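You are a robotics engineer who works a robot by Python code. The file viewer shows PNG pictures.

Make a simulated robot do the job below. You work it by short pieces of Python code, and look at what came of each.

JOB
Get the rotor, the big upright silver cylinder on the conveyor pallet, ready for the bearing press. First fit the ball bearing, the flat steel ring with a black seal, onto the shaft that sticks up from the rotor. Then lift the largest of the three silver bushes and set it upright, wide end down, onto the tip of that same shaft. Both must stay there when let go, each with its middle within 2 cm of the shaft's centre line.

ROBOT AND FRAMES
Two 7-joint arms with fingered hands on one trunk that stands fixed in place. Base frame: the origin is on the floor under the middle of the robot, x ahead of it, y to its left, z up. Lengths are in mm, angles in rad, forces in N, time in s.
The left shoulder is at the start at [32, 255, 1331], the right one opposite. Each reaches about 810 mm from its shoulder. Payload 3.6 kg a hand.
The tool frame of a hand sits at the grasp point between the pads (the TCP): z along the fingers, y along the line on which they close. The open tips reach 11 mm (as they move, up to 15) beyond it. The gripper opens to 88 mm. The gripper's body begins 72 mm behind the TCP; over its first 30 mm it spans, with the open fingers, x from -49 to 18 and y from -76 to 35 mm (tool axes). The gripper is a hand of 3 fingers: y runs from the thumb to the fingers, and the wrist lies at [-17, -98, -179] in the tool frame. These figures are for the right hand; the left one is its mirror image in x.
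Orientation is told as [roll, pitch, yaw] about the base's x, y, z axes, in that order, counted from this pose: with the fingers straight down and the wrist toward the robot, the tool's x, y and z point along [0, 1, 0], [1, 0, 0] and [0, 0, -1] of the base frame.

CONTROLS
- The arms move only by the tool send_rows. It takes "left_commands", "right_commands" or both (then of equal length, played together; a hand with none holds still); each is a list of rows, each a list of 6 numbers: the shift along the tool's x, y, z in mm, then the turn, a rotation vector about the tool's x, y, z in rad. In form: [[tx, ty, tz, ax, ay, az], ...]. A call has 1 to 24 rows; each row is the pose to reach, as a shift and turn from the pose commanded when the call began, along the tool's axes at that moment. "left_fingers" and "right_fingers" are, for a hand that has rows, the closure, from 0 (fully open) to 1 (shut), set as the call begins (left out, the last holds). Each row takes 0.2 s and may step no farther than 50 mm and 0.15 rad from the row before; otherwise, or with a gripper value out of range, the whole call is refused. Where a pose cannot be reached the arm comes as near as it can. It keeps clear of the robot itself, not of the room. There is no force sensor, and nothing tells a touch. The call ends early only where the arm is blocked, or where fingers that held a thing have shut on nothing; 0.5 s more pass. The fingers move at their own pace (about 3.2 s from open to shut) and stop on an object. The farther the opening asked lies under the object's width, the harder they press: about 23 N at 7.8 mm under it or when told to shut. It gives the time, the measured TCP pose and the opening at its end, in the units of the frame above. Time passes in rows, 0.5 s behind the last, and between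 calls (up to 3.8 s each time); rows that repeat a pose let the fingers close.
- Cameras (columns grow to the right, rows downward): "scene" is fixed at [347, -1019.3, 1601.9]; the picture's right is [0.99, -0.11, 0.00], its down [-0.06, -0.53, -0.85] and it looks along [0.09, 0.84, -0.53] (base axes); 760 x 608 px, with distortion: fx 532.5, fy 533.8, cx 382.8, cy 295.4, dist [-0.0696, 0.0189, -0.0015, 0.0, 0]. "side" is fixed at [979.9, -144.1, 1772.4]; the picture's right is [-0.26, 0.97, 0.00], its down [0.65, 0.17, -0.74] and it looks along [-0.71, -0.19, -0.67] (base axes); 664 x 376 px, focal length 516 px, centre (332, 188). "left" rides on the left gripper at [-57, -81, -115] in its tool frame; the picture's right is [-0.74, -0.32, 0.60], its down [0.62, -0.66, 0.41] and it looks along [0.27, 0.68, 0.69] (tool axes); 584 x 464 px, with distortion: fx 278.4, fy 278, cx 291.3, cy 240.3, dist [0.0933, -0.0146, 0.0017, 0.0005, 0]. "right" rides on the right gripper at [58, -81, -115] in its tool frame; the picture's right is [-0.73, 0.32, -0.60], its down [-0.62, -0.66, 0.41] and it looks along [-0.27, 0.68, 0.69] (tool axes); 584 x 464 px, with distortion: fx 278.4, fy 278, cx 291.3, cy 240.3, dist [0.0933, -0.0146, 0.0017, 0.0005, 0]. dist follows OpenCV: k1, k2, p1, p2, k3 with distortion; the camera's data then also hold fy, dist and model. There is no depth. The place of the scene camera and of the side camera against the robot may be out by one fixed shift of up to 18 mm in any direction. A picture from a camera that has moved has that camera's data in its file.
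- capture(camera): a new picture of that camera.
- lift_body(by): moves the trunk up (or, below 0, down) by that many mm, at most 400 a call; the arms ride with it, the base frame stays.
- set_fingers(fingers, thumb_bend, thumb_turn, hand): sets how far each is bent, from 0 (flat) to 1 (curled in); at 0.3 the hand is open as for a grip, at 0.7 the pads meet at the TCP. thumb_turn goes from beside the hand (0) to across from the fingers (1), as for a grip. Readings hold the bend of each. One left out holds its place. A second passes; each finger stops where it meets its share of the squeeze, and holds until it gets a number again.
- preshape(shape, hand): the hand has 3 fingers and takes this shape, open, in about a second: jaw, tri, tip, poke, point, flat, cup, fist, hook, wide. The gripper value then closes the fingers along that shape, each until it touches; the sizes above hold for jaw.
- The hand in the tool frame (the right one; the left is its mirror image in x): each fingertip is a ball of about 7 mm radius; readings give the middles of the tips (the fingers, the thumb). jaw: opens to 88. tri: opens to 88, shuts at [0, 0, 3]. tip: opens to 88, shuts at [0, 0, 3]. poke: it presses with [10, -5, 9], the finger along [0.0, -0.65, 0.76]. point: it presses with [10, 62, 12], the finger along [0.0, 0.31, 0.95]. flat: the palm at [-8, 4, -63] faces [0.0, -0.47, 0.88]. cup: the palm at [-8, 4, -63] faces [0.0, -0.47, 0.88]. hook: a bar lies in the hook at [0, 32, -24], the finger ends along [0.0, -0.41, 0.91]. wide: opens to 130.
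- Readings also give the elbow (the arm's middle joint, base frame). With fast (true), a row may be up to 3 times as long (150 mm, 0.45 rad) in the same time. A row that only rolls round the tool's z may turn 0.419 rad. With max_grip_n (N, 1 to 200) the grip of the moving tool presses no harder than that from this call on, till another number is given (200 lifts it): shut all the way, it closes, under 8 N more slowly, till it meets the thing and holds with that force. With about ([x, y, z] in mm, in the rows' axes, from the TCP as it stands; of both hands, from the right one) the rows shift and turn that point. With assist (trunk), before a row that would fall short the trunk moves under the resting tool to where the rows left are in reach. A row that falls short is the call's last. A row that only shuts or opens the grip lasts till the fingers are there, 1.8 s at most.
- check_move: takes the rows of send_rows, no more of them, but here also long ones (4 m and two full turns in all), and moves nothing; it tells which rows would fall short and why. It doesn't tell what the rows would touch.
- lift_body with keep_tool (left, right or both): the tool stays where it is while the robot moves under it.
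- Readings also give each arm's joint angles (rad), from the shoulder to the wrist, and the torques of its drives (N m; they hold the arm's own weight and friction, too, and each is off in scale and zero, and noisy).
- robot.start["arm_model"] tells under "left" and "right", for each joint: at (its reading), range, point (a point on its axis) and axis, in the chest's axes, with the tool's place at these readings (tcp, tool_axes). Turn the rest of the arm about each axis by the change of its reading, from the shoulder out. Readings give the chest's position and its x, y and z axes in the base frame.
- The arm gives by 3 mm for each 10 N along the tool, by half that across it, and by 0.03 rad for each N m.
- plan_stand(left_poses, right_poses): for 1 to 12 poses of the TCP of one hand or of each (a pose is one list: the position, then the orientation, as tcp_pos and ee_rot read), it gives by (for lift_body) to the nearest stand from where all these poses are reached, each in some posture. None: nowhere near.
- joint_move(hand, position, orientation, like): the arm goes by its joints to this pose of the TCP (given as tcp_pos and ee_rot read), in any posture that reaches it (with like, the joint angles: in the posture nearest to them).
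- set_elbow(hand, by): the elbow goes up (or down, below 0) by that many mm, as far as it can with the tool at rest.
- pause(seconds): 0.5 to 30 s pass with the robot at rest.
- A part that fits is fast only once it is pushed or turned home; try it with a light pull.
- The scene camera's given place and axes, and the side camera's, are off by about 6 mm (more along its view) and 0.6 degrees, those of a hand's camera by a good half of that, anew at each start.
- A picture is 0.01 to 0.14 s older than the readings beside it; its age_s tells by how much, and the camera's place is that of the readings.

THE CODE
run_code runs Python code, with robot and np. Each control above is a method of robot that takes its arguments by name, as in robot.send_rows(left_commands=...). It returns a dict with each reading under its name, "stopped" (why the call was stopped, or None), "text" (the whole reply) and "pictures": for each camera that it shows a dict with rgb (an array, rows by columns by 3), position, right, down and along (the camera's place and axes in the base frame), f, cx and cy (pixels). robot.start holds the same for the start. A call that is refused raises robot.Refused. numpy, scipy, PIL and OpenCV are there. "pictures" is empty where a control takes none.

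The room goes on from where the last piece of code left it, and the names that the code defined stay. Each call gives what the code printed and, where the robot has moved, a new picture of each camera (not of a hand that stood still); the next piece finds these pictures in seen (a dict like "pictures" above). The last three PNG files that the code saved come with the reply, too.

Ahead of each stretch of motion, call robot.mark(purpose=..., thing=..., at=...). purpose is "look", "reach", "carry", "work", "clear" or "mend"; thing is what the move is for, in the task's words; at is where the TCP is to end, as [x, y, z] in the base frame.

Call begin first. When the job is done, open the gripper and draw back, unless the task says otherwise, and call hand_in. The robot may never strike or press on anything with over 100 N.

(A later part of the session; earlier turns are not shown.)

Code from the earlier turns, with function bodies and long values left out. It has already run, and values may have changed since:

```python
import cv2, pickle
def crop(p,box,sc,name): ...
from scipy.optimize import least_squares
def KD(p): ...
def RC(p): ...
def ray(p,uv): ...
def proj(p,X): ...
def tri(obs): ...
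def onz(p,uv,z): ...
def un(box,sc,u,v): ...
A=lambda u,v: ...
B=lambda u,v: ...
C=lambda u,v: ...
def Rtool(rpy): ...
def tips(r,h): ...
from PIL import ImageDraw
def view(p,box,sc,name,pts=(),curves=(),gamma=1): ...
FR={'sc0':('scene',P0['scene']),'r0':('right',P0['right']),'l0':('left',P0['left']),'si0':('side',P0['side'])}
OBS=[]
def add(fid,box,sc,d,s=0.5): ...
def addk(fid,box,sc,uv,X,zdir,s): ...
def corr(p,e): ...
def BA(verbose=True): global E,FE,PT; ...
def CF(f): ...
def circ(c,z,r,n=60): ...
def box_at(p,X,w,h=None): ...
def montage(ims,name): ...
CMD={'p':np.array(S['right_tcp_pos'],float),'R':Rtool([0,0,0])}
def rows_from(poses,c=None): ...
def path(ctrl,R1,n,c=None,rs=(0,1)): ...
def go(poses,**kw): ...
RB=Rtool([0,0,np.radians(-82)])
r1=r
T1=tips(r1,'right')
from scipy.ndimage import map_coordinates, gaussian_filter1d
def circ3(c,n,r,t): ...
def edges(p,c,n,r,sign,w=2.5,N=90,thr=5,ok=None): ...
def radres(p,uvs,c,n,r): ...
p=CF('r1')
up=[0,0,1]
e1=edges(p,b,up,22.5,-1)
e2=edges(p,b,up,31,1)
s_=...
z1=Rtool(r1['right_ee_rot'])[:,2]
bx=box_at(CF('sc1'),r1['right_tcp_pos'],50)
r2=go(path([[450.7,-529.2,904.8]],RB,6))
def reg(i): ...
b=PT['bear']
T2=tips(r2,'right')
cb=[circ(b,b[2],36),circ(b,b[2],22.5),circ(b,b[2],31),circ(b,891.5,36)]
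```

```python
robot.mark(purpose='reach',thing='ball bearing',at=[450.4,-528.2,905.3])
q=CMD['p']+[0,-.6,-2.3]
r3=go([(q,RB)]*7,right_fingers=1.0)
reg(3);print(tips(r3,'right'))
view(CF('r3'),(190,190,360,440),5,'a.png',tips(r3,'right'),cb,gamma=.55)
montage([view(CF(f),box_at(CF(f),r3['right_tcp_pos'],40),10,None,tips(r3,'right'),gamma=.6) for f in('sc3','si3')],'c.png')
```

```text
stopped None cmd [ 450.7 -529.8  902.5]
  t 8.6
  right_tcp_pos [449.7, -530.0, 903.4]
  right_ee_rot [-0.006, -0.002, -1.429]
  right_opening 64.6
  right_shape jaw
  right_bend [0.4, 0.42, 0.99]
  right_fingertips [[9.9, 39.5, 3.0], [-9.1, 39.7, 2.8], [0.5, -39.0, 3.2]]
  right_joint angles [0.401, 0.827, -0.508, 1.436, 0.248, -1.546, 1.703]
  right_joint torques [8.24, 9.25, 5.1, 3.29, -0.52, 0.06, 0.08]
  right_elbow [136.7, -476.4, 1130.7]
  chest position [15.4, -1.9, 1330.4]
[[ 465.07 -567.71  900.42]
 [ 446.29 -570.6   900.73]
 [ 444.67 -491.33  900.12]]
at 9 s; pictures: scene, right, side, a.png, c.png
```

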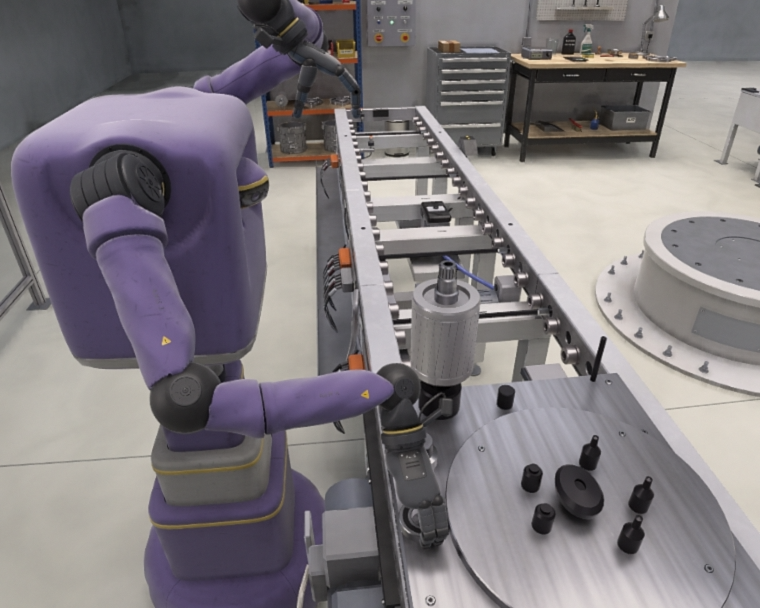

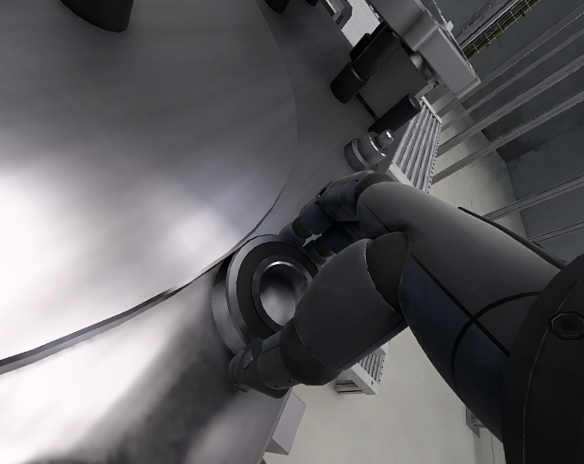

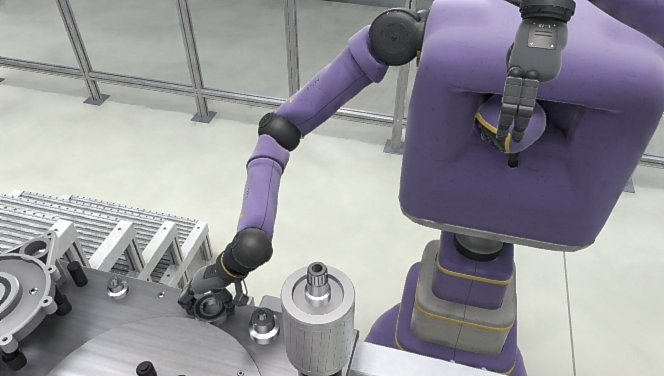

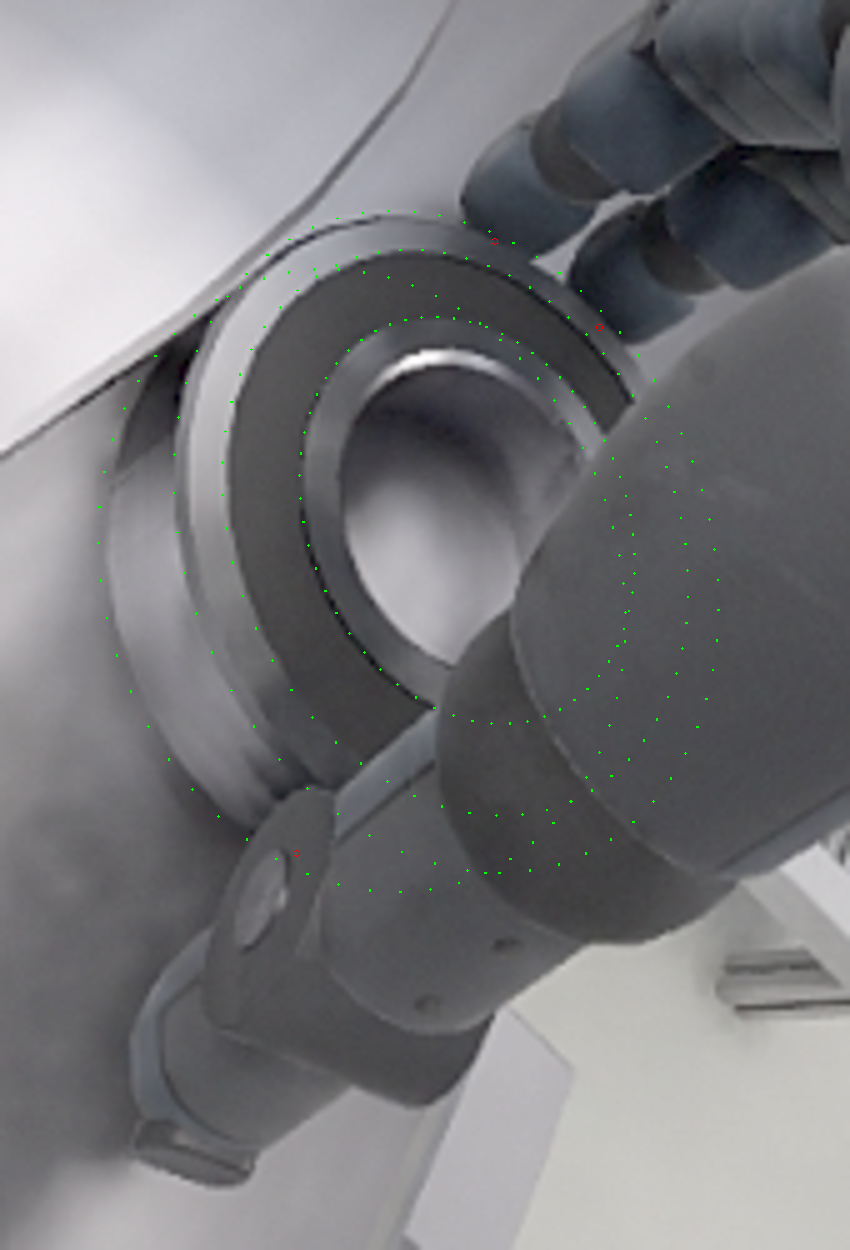

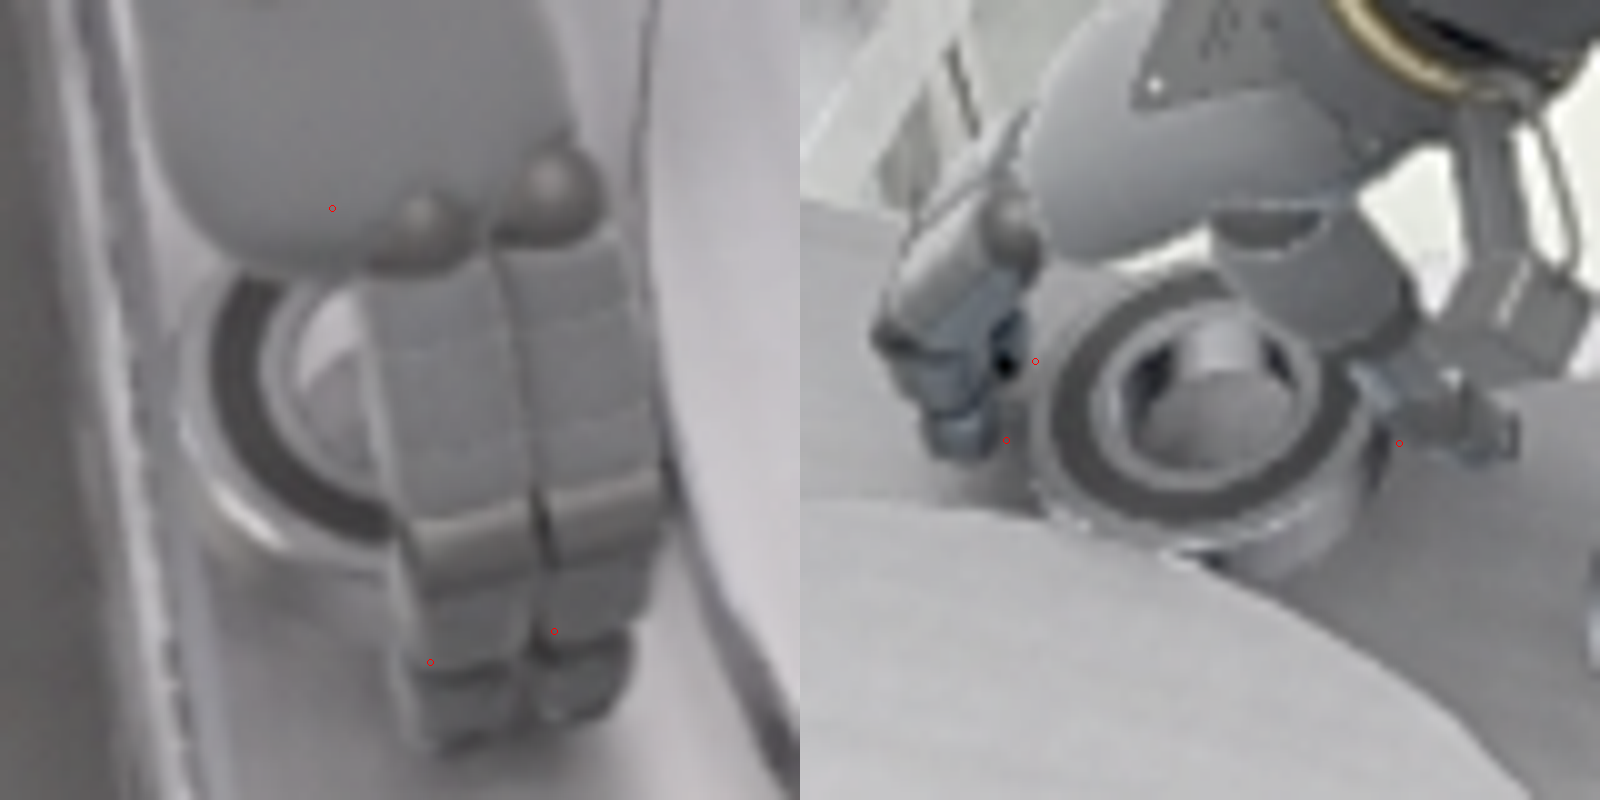

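```python
reg(3)
def fitbear(p,c0,n0=(0,0,1),ok=None,fixn=False,ws=(5,2.5,2),name=None):
    n0=np.array(n0,float);x=np.r_[c0,n0[:2]/n0[2]]
    for w in ws:
        n=np.r_[x[3:],1]
        e1=edges(p,x[:3],n,22.5,-1,w,ok=ok,thr=2.5,N=120);e2=edges(p,x[:3],n,30.85,1,w,ok=ok,thr=2.5,N=120)
        s_=least_squares(lambda x:np.r_[radres(p,e1,x[:3],np.r_[x[3:],1],22.5),radres(p,e2,x[:3],np.r_[x[3:],1],30.85),(x[3:]-n0[:2]/n0[2])*(1000 if fixn else 1)],x,loss='cauchy',f_scale=.25);x=s_.x
    if name:
        bx=box_at(p,x[:3],75);im=view(p,bx,6,None,curves=[circ3(x[:3],np.r_[x[3:],1],rr,np.linspace(0,6.28,60)) for rr in(22.5,30.85)],gamma=.55);d=ImageDraw.Draw(im)
        for uv in np.r_[e1,e2]:
            a=(uv-bx[:2]+.5)*6-.5;d.ellipse([a[0]-1,a[1]-1,a[0]+1,a[1]+1],fill=(255,0,0))
        im.save(name)
    return x,np.median(np.abs(s_.fun)),len(e1),len(e2)
okT=lambda a:(a[0]-318)*0.84+(a[1]-265)*0.54<-5 and a[1]<336
np.set_printoptions(precision=3)
print(fitbear(CF('r1'),b,ok=lambda a:a[1]<343))
print(fitbear(CF('r2'),b,ok=okT))
print(fitbear(CF('r3'),b,ok=okT,name='a.png'))
for f,r in(('r1',r1),('r2',r2),('r3',r3)):
    R=Rtool(r['right_ee_rot']);print(R.T@(FR[f][1]['position']-r['right_tcp_pos']))
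montage([view(CF(f),box_at(CF(f),r3['right_tcp_pos'],40),10,None,tips(r3,'right'),gamma=.6) for f in('sc3','si3')],'c.png')
s=PT['shaft']
for yaw in(-82,-60,-40,-20,0):
    R1=Rtool([0,0,np.radians(yaw)])
    ps=path([[450,-530,1150],[450,-530,1330],[s[0],s[1]-40,1290],[s[0],s[1],1235]],R1,22,rs=(.1,.9))
    print(yaw,robot.check_move(right_commands=rows_from(ps))['text'])
print(np.array([p for p,R in ps]))
```

```text
(array([ 450.164, -528.732,  908.327,    0.001,    0.   ]), np.float64(0.06795215699535717), 98, 81)
(array([ 450.077, -528.587,  908.815,   -0.002,   -0.008]), np.float64(0.0683495747378462), 66, 60)
(array([ 450.004, -528.033,  909.52 ,   -0.001,   -0.001]), np.float64(0.06838468007937593), 65, 60)
[  57.729  -81.336 -114.211]
[  57.228  -81.31  -112.808]
[  58.738  -82.804 -115.72 ]
-82 every row is in reach
right fingertips at the last pose, as now bent (base frame): [[538.0, -316.0, 1233.0], [518.0, -319.0, 1233.0], [517.0, -240.0, 1233.0]]
-60 every row is in reach
right fingertips at the last pose, as now bent (base frame): [[551.0, -308.0, 1233.0], [534.0, -318.0, 1233.0], [503.0, -244.0, 1233.0]]
-40 every row is in reach
right fingertips at the last pose, as now bent (base frame): [[560.0, -296.0, 1233.0], [547.0, -312.0, 1233.0], [493.0, -253.0, 1233.0]]
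-20 every row is in reach
right fingertips at the last pose, as now bent (base frame): [[564.0, -283.0, 1233.0], [557.0, -301.0, 1233.0], [486.0, -265.0, 1233.0]]
0 every row is in reach
right fingertips at the last pose, as now bent (base frame): [[563.0, -268.0, 1233.0], [563.0, -288.0, 1233.0], [484.0, -278.0, 1233.0]]
[[ 450.692 -529.802  905.369]
 [ 450.669 -529.808  913.917]
 [ 450.635 -529.805  927.97 ]
 [ 450.608 -529.755  947.243]
 [ 450.623 -529.556  971.341]
 [ 450.752 -529.014  999.772]
 [ 451.113 -527.799 1031.939]
 [ 451.883 -525.396 1067.141]
 [ 453.324 -521.051 1104.535]
 [ 455.798 -513.687 1143.04 ]
 [ 459.787 -501.851 1181.121]
 [ 465.824 -483.853 1216.369]
 [ 474.167 -458.694 1245.2  ]
 [ 484.191 -427.888 1264.156]
 [ 494.492 -395.337 1272.703]
 [ 503.845 -364.595 1273.164]
 [ 511.578 -337.688 1268.378]
 [ 517.392 -315.644 1260.639]
 [ 521.2   -298.993 1251.757]
 [ 523.147 -287.899 1243.382]
 [ 523.737 -281.972 1237.263]
 [ 523.784 -280.211 1235.   ]]
at 9 s; pictures: scene, side, a.png, c.png
```

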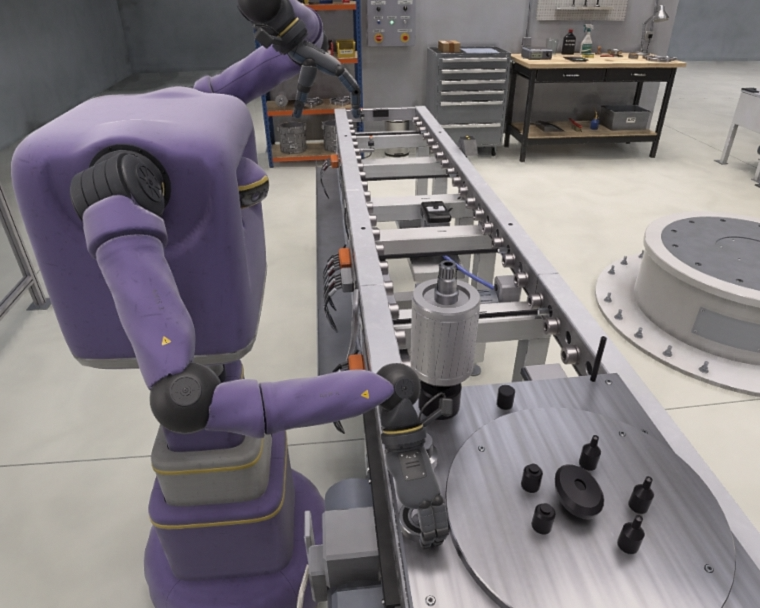

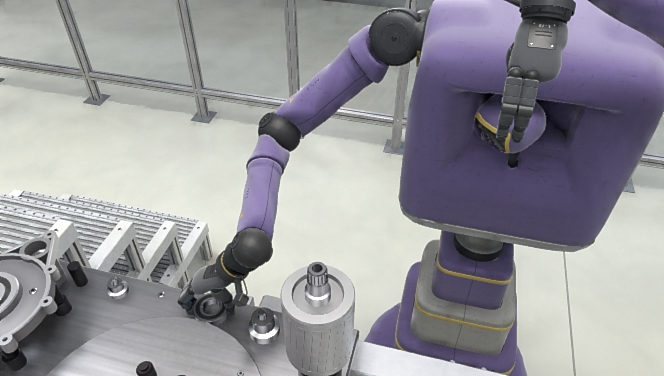

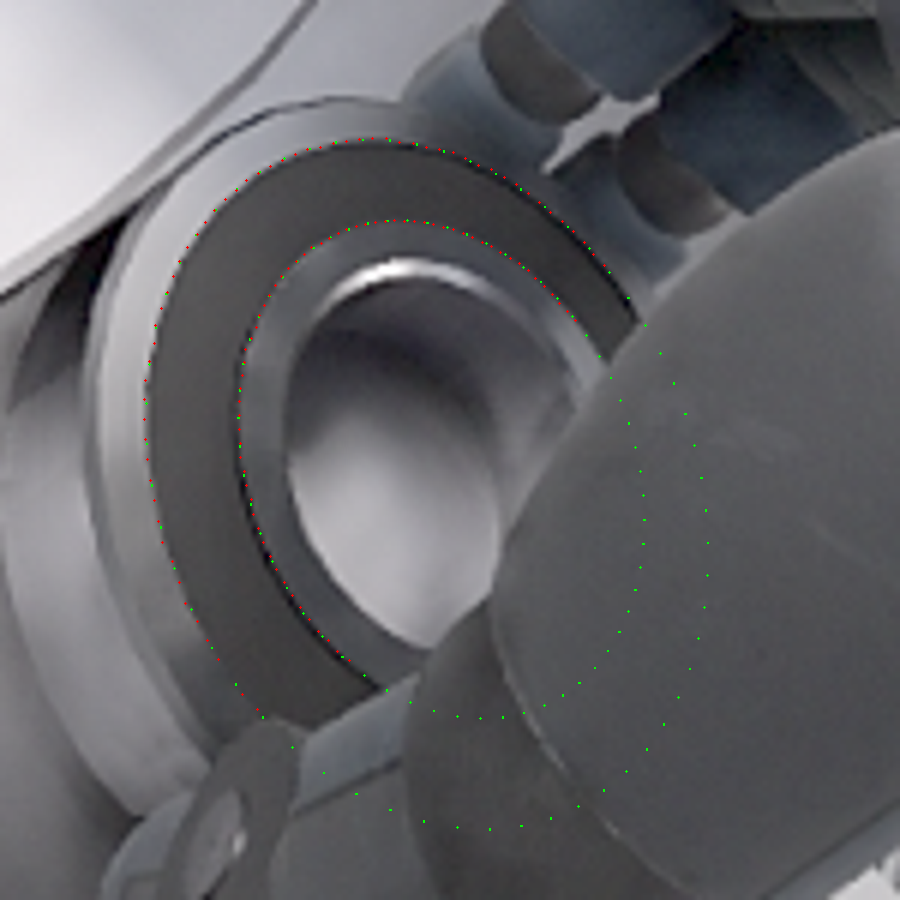

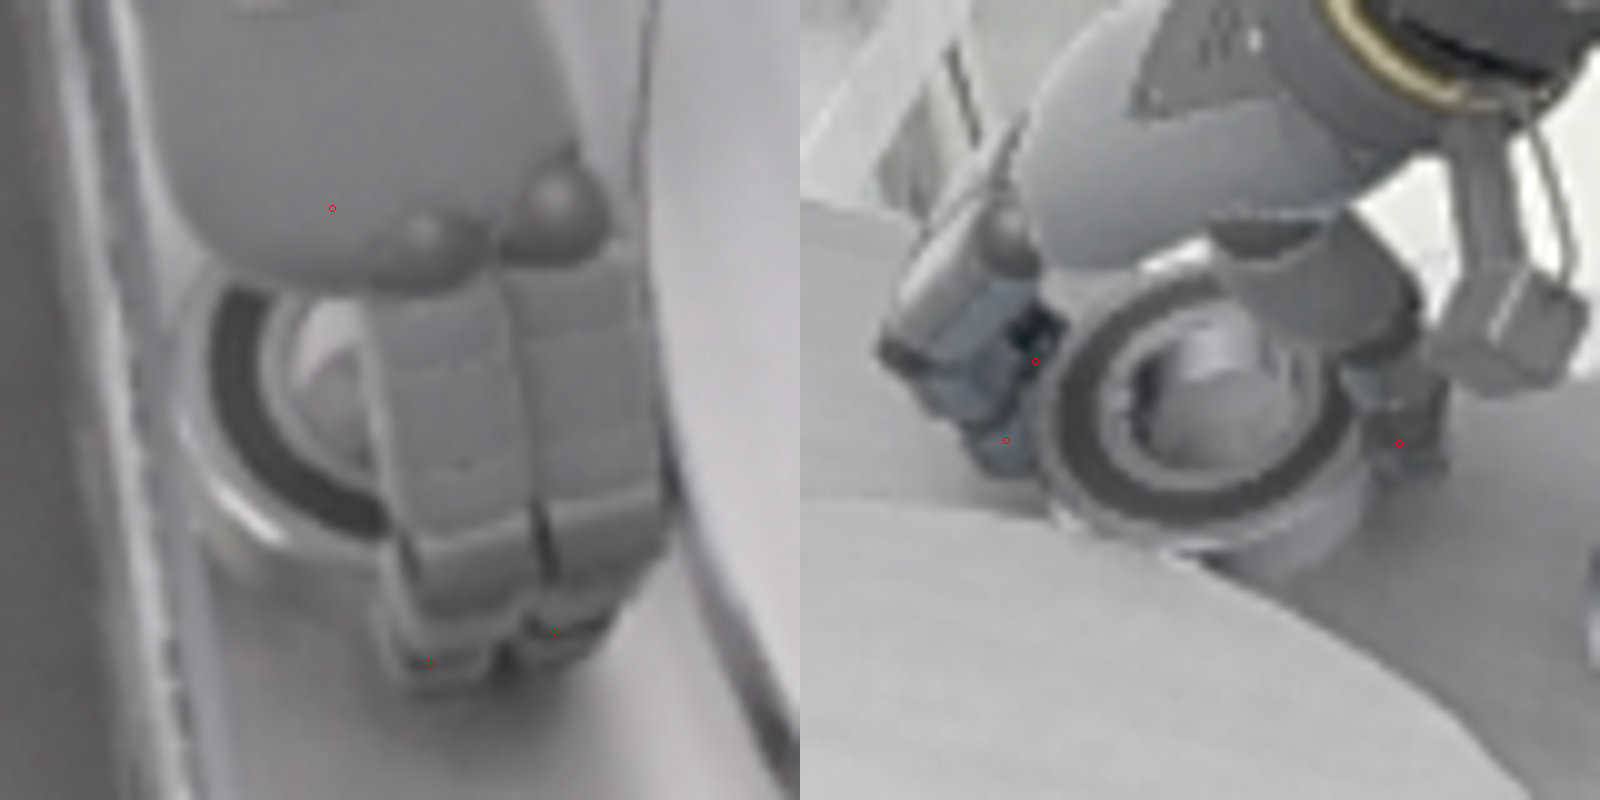

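```python
RS=Rtool([0,0,np.radians(-30)])
ps=path([[448,-530,1130],[448,-530,1290],[s[0],s[1]-40,1275],[s[0],s[1],1226]],RS,24,rs=(.1,.9))
robot.mark(purpose='carry',thing='ball bearing',at=[float(s[0]),float(s[1]),1163])
r4=go(ps)
```

```text
stopped None cmd [ 523.784 -280.211 1226.   ]
  t 13.7
  right_tcp_pos [523.5, -279.0, 1227.7]
  right_ee_rot [0.001, 0.0, -0.528]
  right_opening 63.9
  right_shape jaw
  right_bend [0.4, 0.43, 0.99]
  right_fingertips [[9.9, 39.5, 3.0], [-9.1, 39.7, 2.8], [0.5, -39.0, 3.2]]
  right_joint angles [1.408, 0.792, -1.063, 1.881, 0.86, -1.883, 1.332]
  right_joint torques [12.68, 1.34, 7.03, 1.01, -0.86, 0.37, 0.11]
  right_elbow [268.2, -459.2, 1301.4]
  chest position [15.3, -0.4, 1330.3]
at 14 s; pictures: scene, right, side
```

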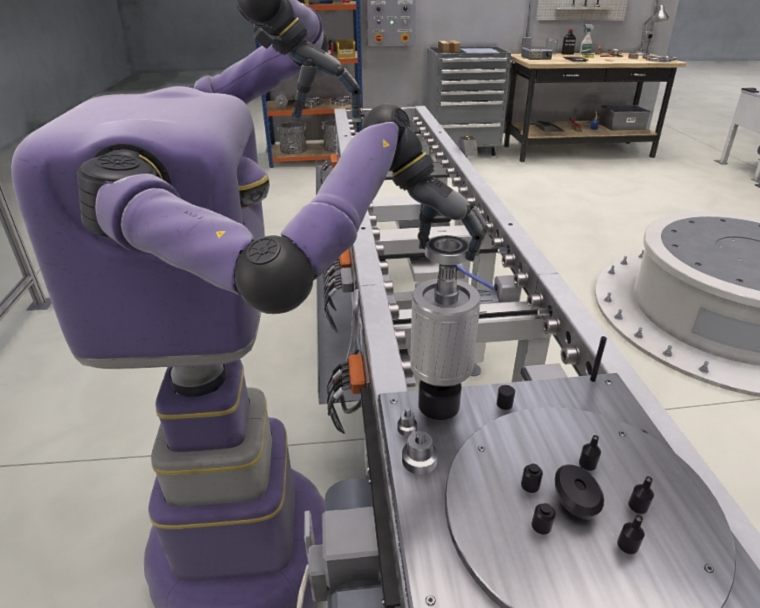

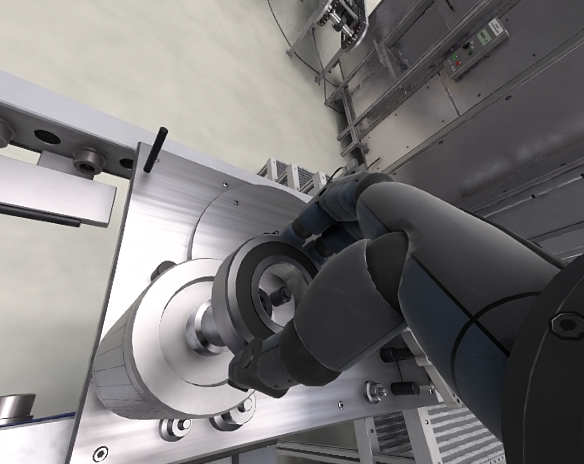

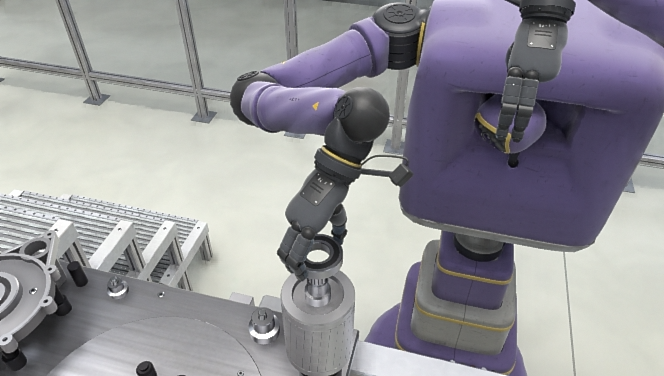

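```python
reg(4)
FR['l4']=('left',robot.capture(camera='left')['pictures']['left'])
fb=fitbear(CF('r4'),np.array(r4['right_tcp_pos'])+[-1,1,5],ok=okT);print(fb)
xb=fb[0];nb=np.r_[xb[3:],1];tt=np.linspace(0,6.28,50)
cbh=[circ3(xb[:3],nb,22.5,tt),circ3(xb[:3],nb,30.85,tt),circ3(xb[:3]-16*nb,nb,35.5,tt)]
cs=[circ(s,s[2]-23,14.7,30),circ(s,s[2]-49,19.5,30),circ(s,s[2]-66,19.5,30)]
montage([view(CF(f),box_at(CF(f),s,w,int(w*1.3)),sc,None,curves=cs+cbh,gamma=.7) for f,w,sc in(('sc4',30,9),('si4',34,8),('l4',54,5))],'a.png')
view(CF('r4'),(80,110,430,464),3,'b.png',[PT[k] for k in('p1','p3','p4','d2','rod','p5','bs')],cs+cbh,gamma=.7)
for f in('sc4','si4','l4'):print(f,fitbear(CF(f),xb[:3],nb,fixn=True,ws=(2,1.5,1.2)))
```

```text
(array([ 520.997, -278.087, 1232.893,   -0.002,   -0.009]), np.float64(0.05635571350648405), 66, 61)
sc4 (array([ 524.989, -268.102, 1227.006,   -0.002,   -0.049]), np.float64(0.34008785703370137), 120, 118)
si4 (array([ 517.835, -280.418, 1227.154,   -0.002,   -0.009]), np.float64(0.21028078195105593), 60, 71)
l4 (array([ 522.129, -279.393, 1233.043,   -0.002,   -0.009]), np.float64(0.2064099647211961), 77, 84)
at 14 s; pictures: a.png, b.png
```

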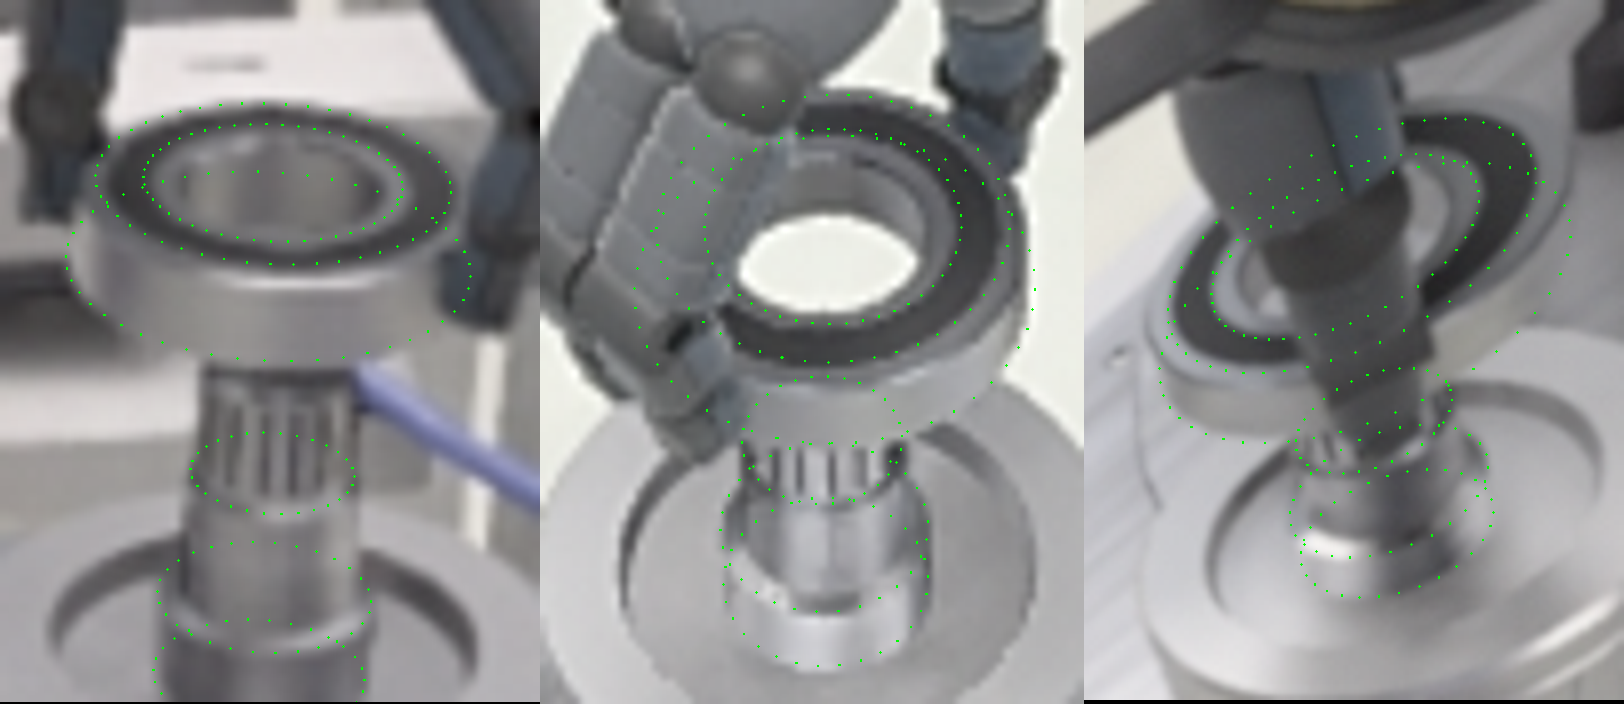

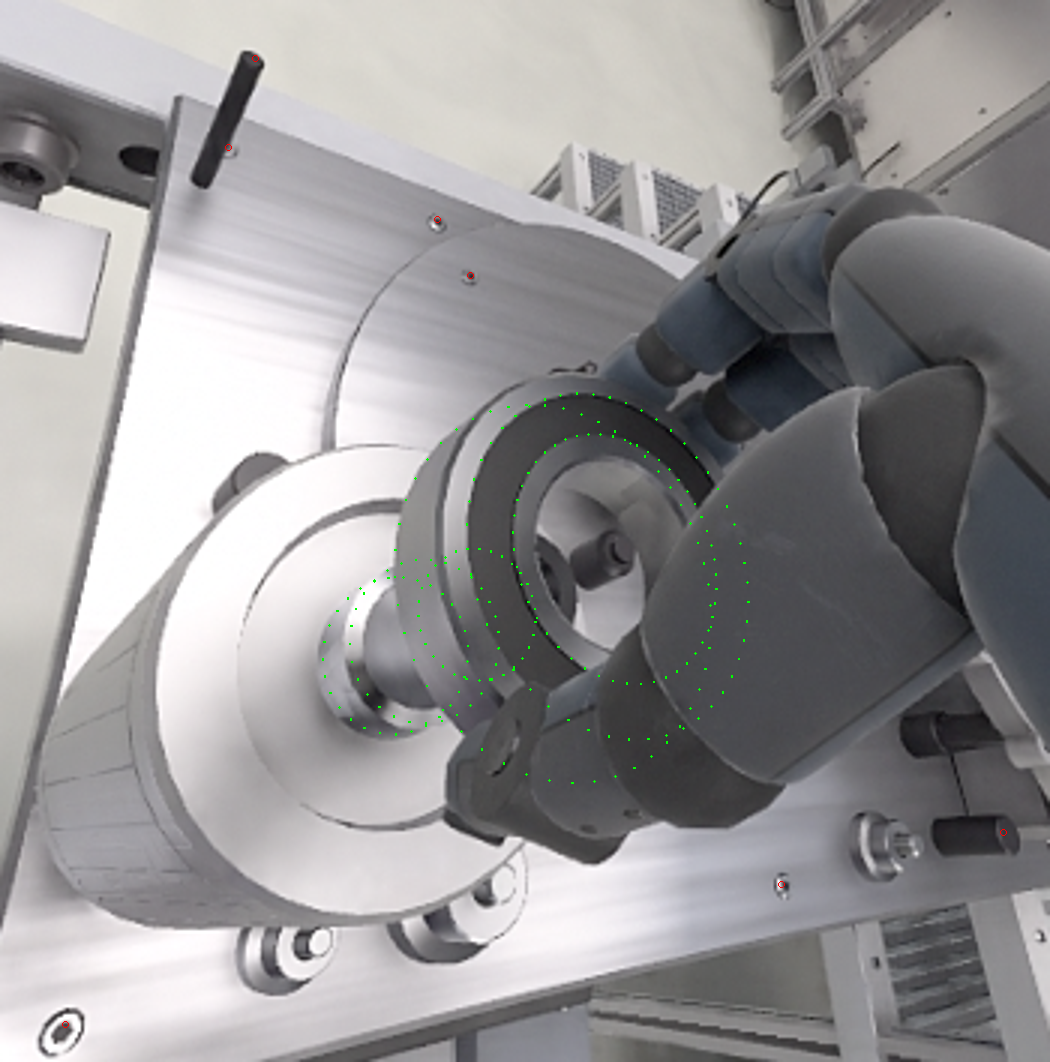

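```python
ob=[]
for f in('sc4','si4','l4'):
    x=fitbear(CF(f),xb[:3]+[1,-1,0],nb,fixn=True,ws=(1.5,1.2,1.2))[0];ob.append((CF(f),proj(CF(f),x[:3])[0]))
print(tri(ob),tri(ob[:2]),s)
print(tri([(CF(o[0]),o[2]) for o in OBS if o[1]=='shaft' and o[0] in('sc0','si0')]))
print(FR['l4'][1]['position'],FR['l0'][1]['position'])
# rotor rings in the hand camera
p=CF('r4')
ring=np.array([un((80,110),3,*uv) for uv in [(238,660),(245,600),(275,545),(330,507),(385,497),(255,745),(300,800),(360,826),(420,828)]])
for z in(1138,1140,1142,1144):
    s_=least_squares(lambda x:radres(p,ring,np.r_[x[:2],z],up,x[2]),[*s[:2],38]);print(z,s_.x,s_.fun.std())
cr=[circ(s,1141,38.5,50)]
montage([view(CF(f),box_at(CF(f),s-[0,0,50],w),sc,None,curves=cr,gamma=.7) for f,w,sc in(('sc0',30,9),('si0',34,8),('r0',45,6))],'a.png')
```

```text
(array([ 522.295, -279.278, 1232.709]), [array([ 0.1, -0. ]), array([-0.1, -0.1]), array([-0.2,  0.3])]) (array([ 522.294, -279.057, 1232.546]), [array([0., 0.]), array([ 0., -0.])]) [ 523.784 -280.211 1198.577]
(array([ 523.679, -280.222, 1198.548]), [array([-0., -0.]), array([-0.,  0.])])
[ 265.  -114.  1507.3] [ 264.9 -113.8 1507.4]
1138 [ 524.491 -280.136   40.715] 0.6156371856332102
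1140 [ 524.048 -279.258   40.329] 0.6097874378625853
1142 [ 523.605 -278.381   39.942] 0.6039376900919046
1144 [ 523.163 -277.504   39.555] 0.5980879423212606
at 14 s; pictures: a.png
```

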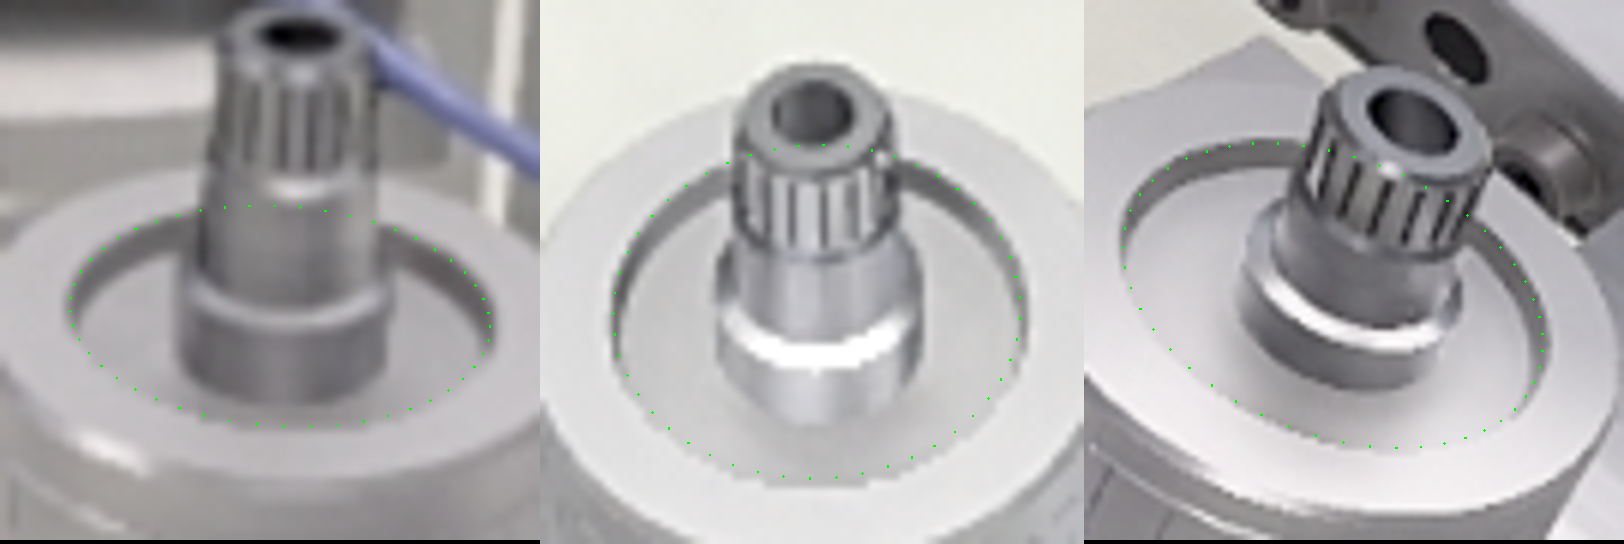

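```python
robot.mark(purpose='carry',thing='ball bearing',at=[525.0,-280.2,1162])
q=CMD['p']+[1.6,-1.0,0]
r5=go(path([q-[0,0,4],q-[0,0,12],q-[0,0,36]],RS,7))
```

```text
stopped None cmd [ 525.384 -281.211 1190.   ]
  t 15.4
  right_tcp_pos [524.7, -279.5, 1191.9]
  right_ee_rot [0.001, -0.001, -0.528]
  right_opening 63.9
  right_shape jaw
  right_bend [0.4, 0.43, 0.99]
  right_fingertips [[9.9, 39.5, 3.0], [-9.1, 39.7, 2.8], [0.5, -39.0, 3.2]]
  right_joint angles [1.333, 0.81, -1.086, 1.897, 0.808, -1.822, 1.356]
  right_joint torques [12.97, 1.89, 7.0, 1.33, -0.79, 0.28, 0.11]
  right_elbow [262.3, -465.3, 1280.8]
  chest position [15.3, -0.4, 1330.3]
at 15 s; pictures: scene, right, side
```

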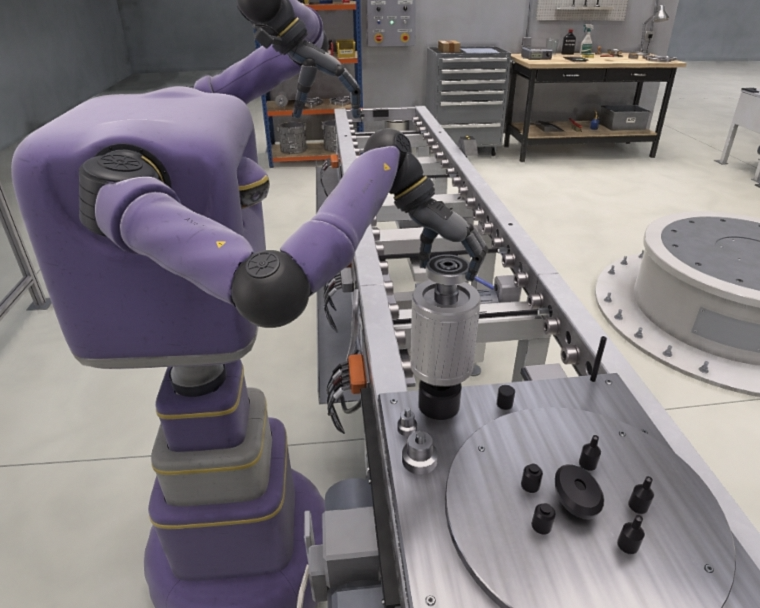

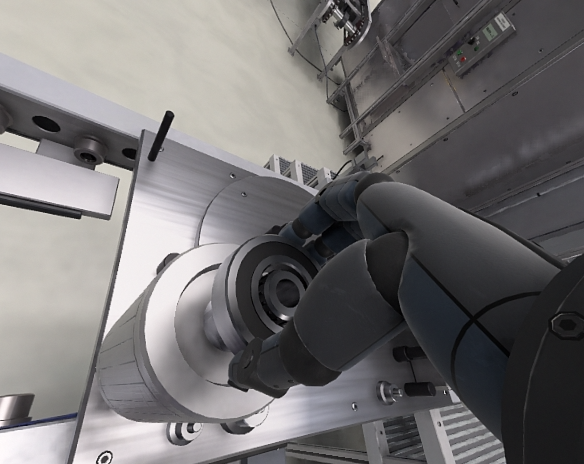

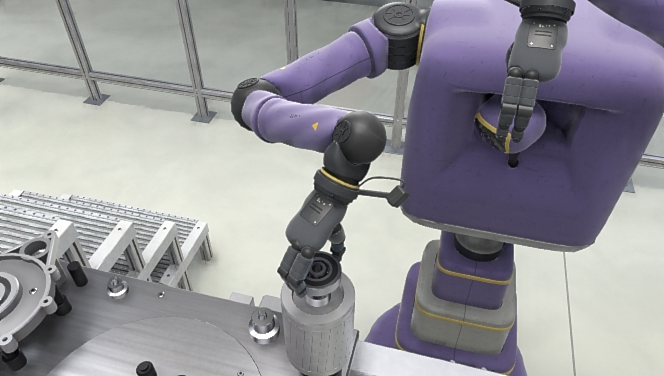

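```python
def meas(i,r):
    reg(i);FR['l%d'%i]=('left',robot.capture(camera='left')['pictures']['left'])
    fb=fitbear(CF('r%d'%i),np.array(r['right_tcp_pos'])+[-1,1,5],ok=okT);print('hand cam',fb)
    xb=fb[0];nb=np.r_[xb[3:],1];p=CF('r%d'%i);print('in cam',RC(p)@(xb[:3]-p['position']))
    ob=[]
    for f in('sc%d'%i,'si%d'%i,'l%d'%i):
        x=fitbear(CF(f),xb[:3],nb,fixn=True,ws=(1.5,1.2,1.2))[0];ob.append((CF(f),proj(CF(f),x[:3])[0]))
    X,e=tri(ob);print('tri',X,e,'off',X-s)
    cbh=[circ3(X,nb,22.5,tt),circ3(X,nb,30.85,tt),circ(s,s[2],7.2,20)]
    montage([view(CF(f),box_at(CF(f),s-[0,0,15],w,int(w*1.3)),sc,None,curves=cbh,gamma=.7) for f,w,sc in(('sc%d'%i,30,9),('si%d'%i,34,8),('l%d'%i,54,5))],'a.png')
    view(p,(170,180,380,420),4,'b.png',curves=cbh,gamma=.7)
    return X
p=CF('r4');print('before, in cam',RC(p)@(xb[:3]-p['position']))
X5=meas(5,r5)
```

```text
before, in cam [ -2.177  28.489 150.173]
hand cam (array([ 523.889, -279.645, 1196.469,   -0.003,   -0.008]), np.float64(0.0546176779609695), 66, 61)
in cam [ -2.204  28.506 150.407]
tri [ 524.375 -280.489 1197.172] [array([-0.,  0.]), array([-0.1, -0.1]), array([-0.3,  0.2])] off [ 0.591 -0.278 -1.405]
at 15 s; pictures: a.png, b.png
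```

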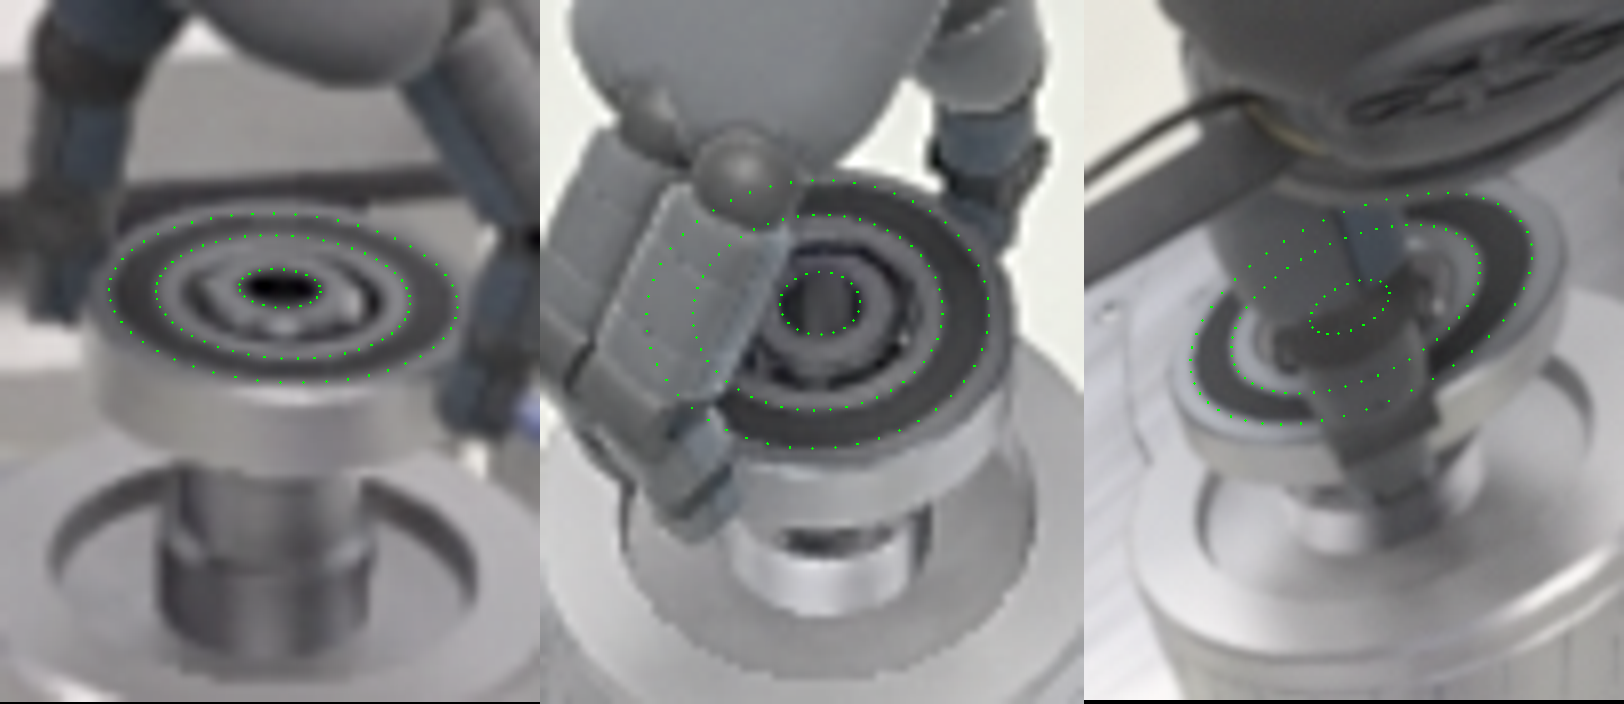

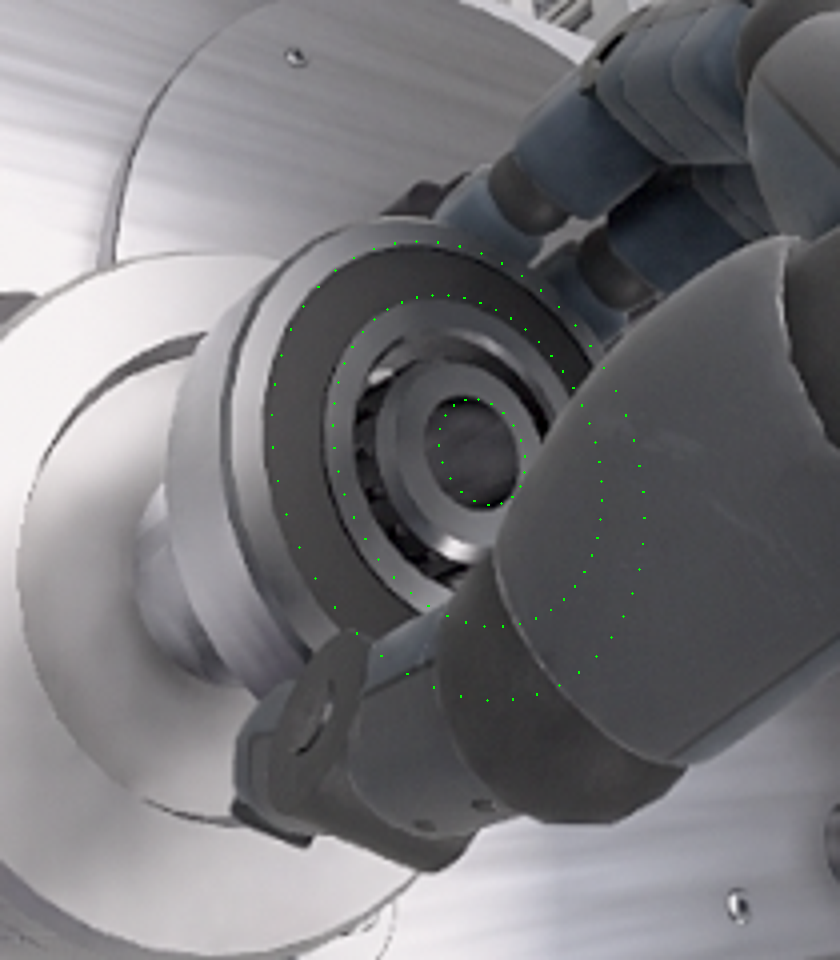

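```python
robot.mark(purpose='carry',thing='ball bearing',at=[524.6,-279.8,1162])
r6=go(path([CMD['p']+[-.4,.2,-3],CMD['p']+[-.4,.2,-30]],RS,7))
```

```text
stopped None cmd [ 524.984 -281.011 1160.   ]
  t 17.0
  right_tcp_pos [525.5, -280.0, 1161.3]
  right_ee_rot [0.001, -0.001, -0.528]
  right_opening 63.9
  right_shape jaw
  right_bend [0.4, 0.43, 0.99]
  right_fingertips [[9.9, 39.5, 3.0], [-9.1, 39.7, 2.8], [0.5, -39.0, 3.2]]
  right_joint angles [1.272, 0.819, -1.107, 1.906, 0.759, -1.773, 1.379]
  right_joint torques [12.6, 2.66, 7.42, 1.57, -0.86, 0.27, 0.17]
  right_elbow [254.5, -464.4, 1269.0]
  chest position [15.3, -0.4, 1330.2]
at 17 s; pictures: scene, right, side
```

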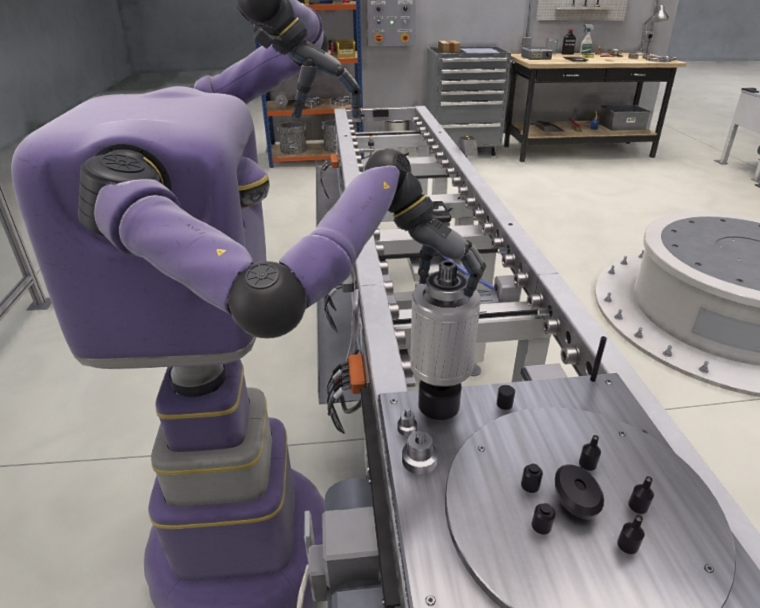

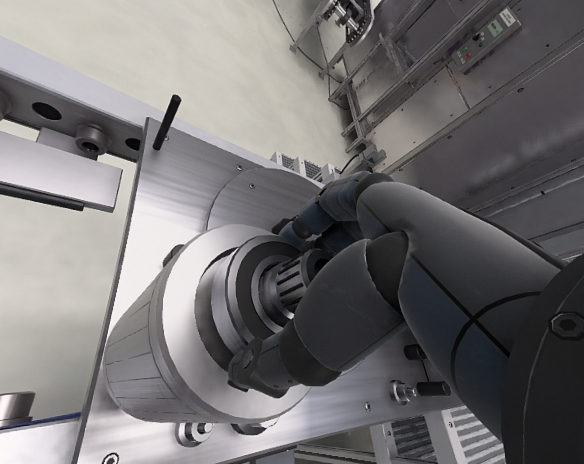

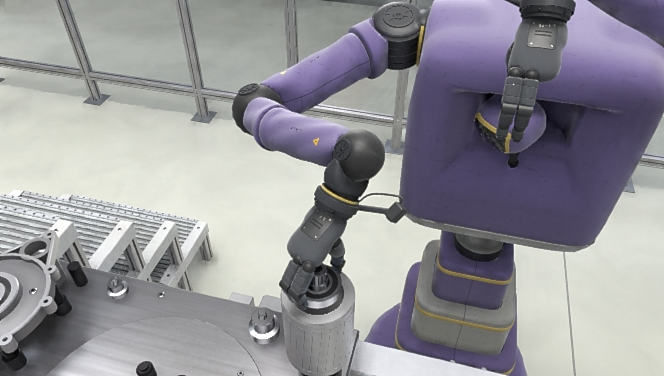

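```python
X6=meas(6,r6)
```

```text
hand cam (array([ 524.148, -279.029, 1167.192,   -0.006,   -0.006]), np.float64(0.06240635049536003), 62, 56)
in cam [ -2.243  28.526 150.717]
tri [ 524.364 -280.109 1167.333] [array([-0.1,  0. ]), array([-0.2, -0.1]), array([-0.3,  0.1])] off [  0.579   0.102 -31.244]
at 17 s; pictures: a.png, b.png
```

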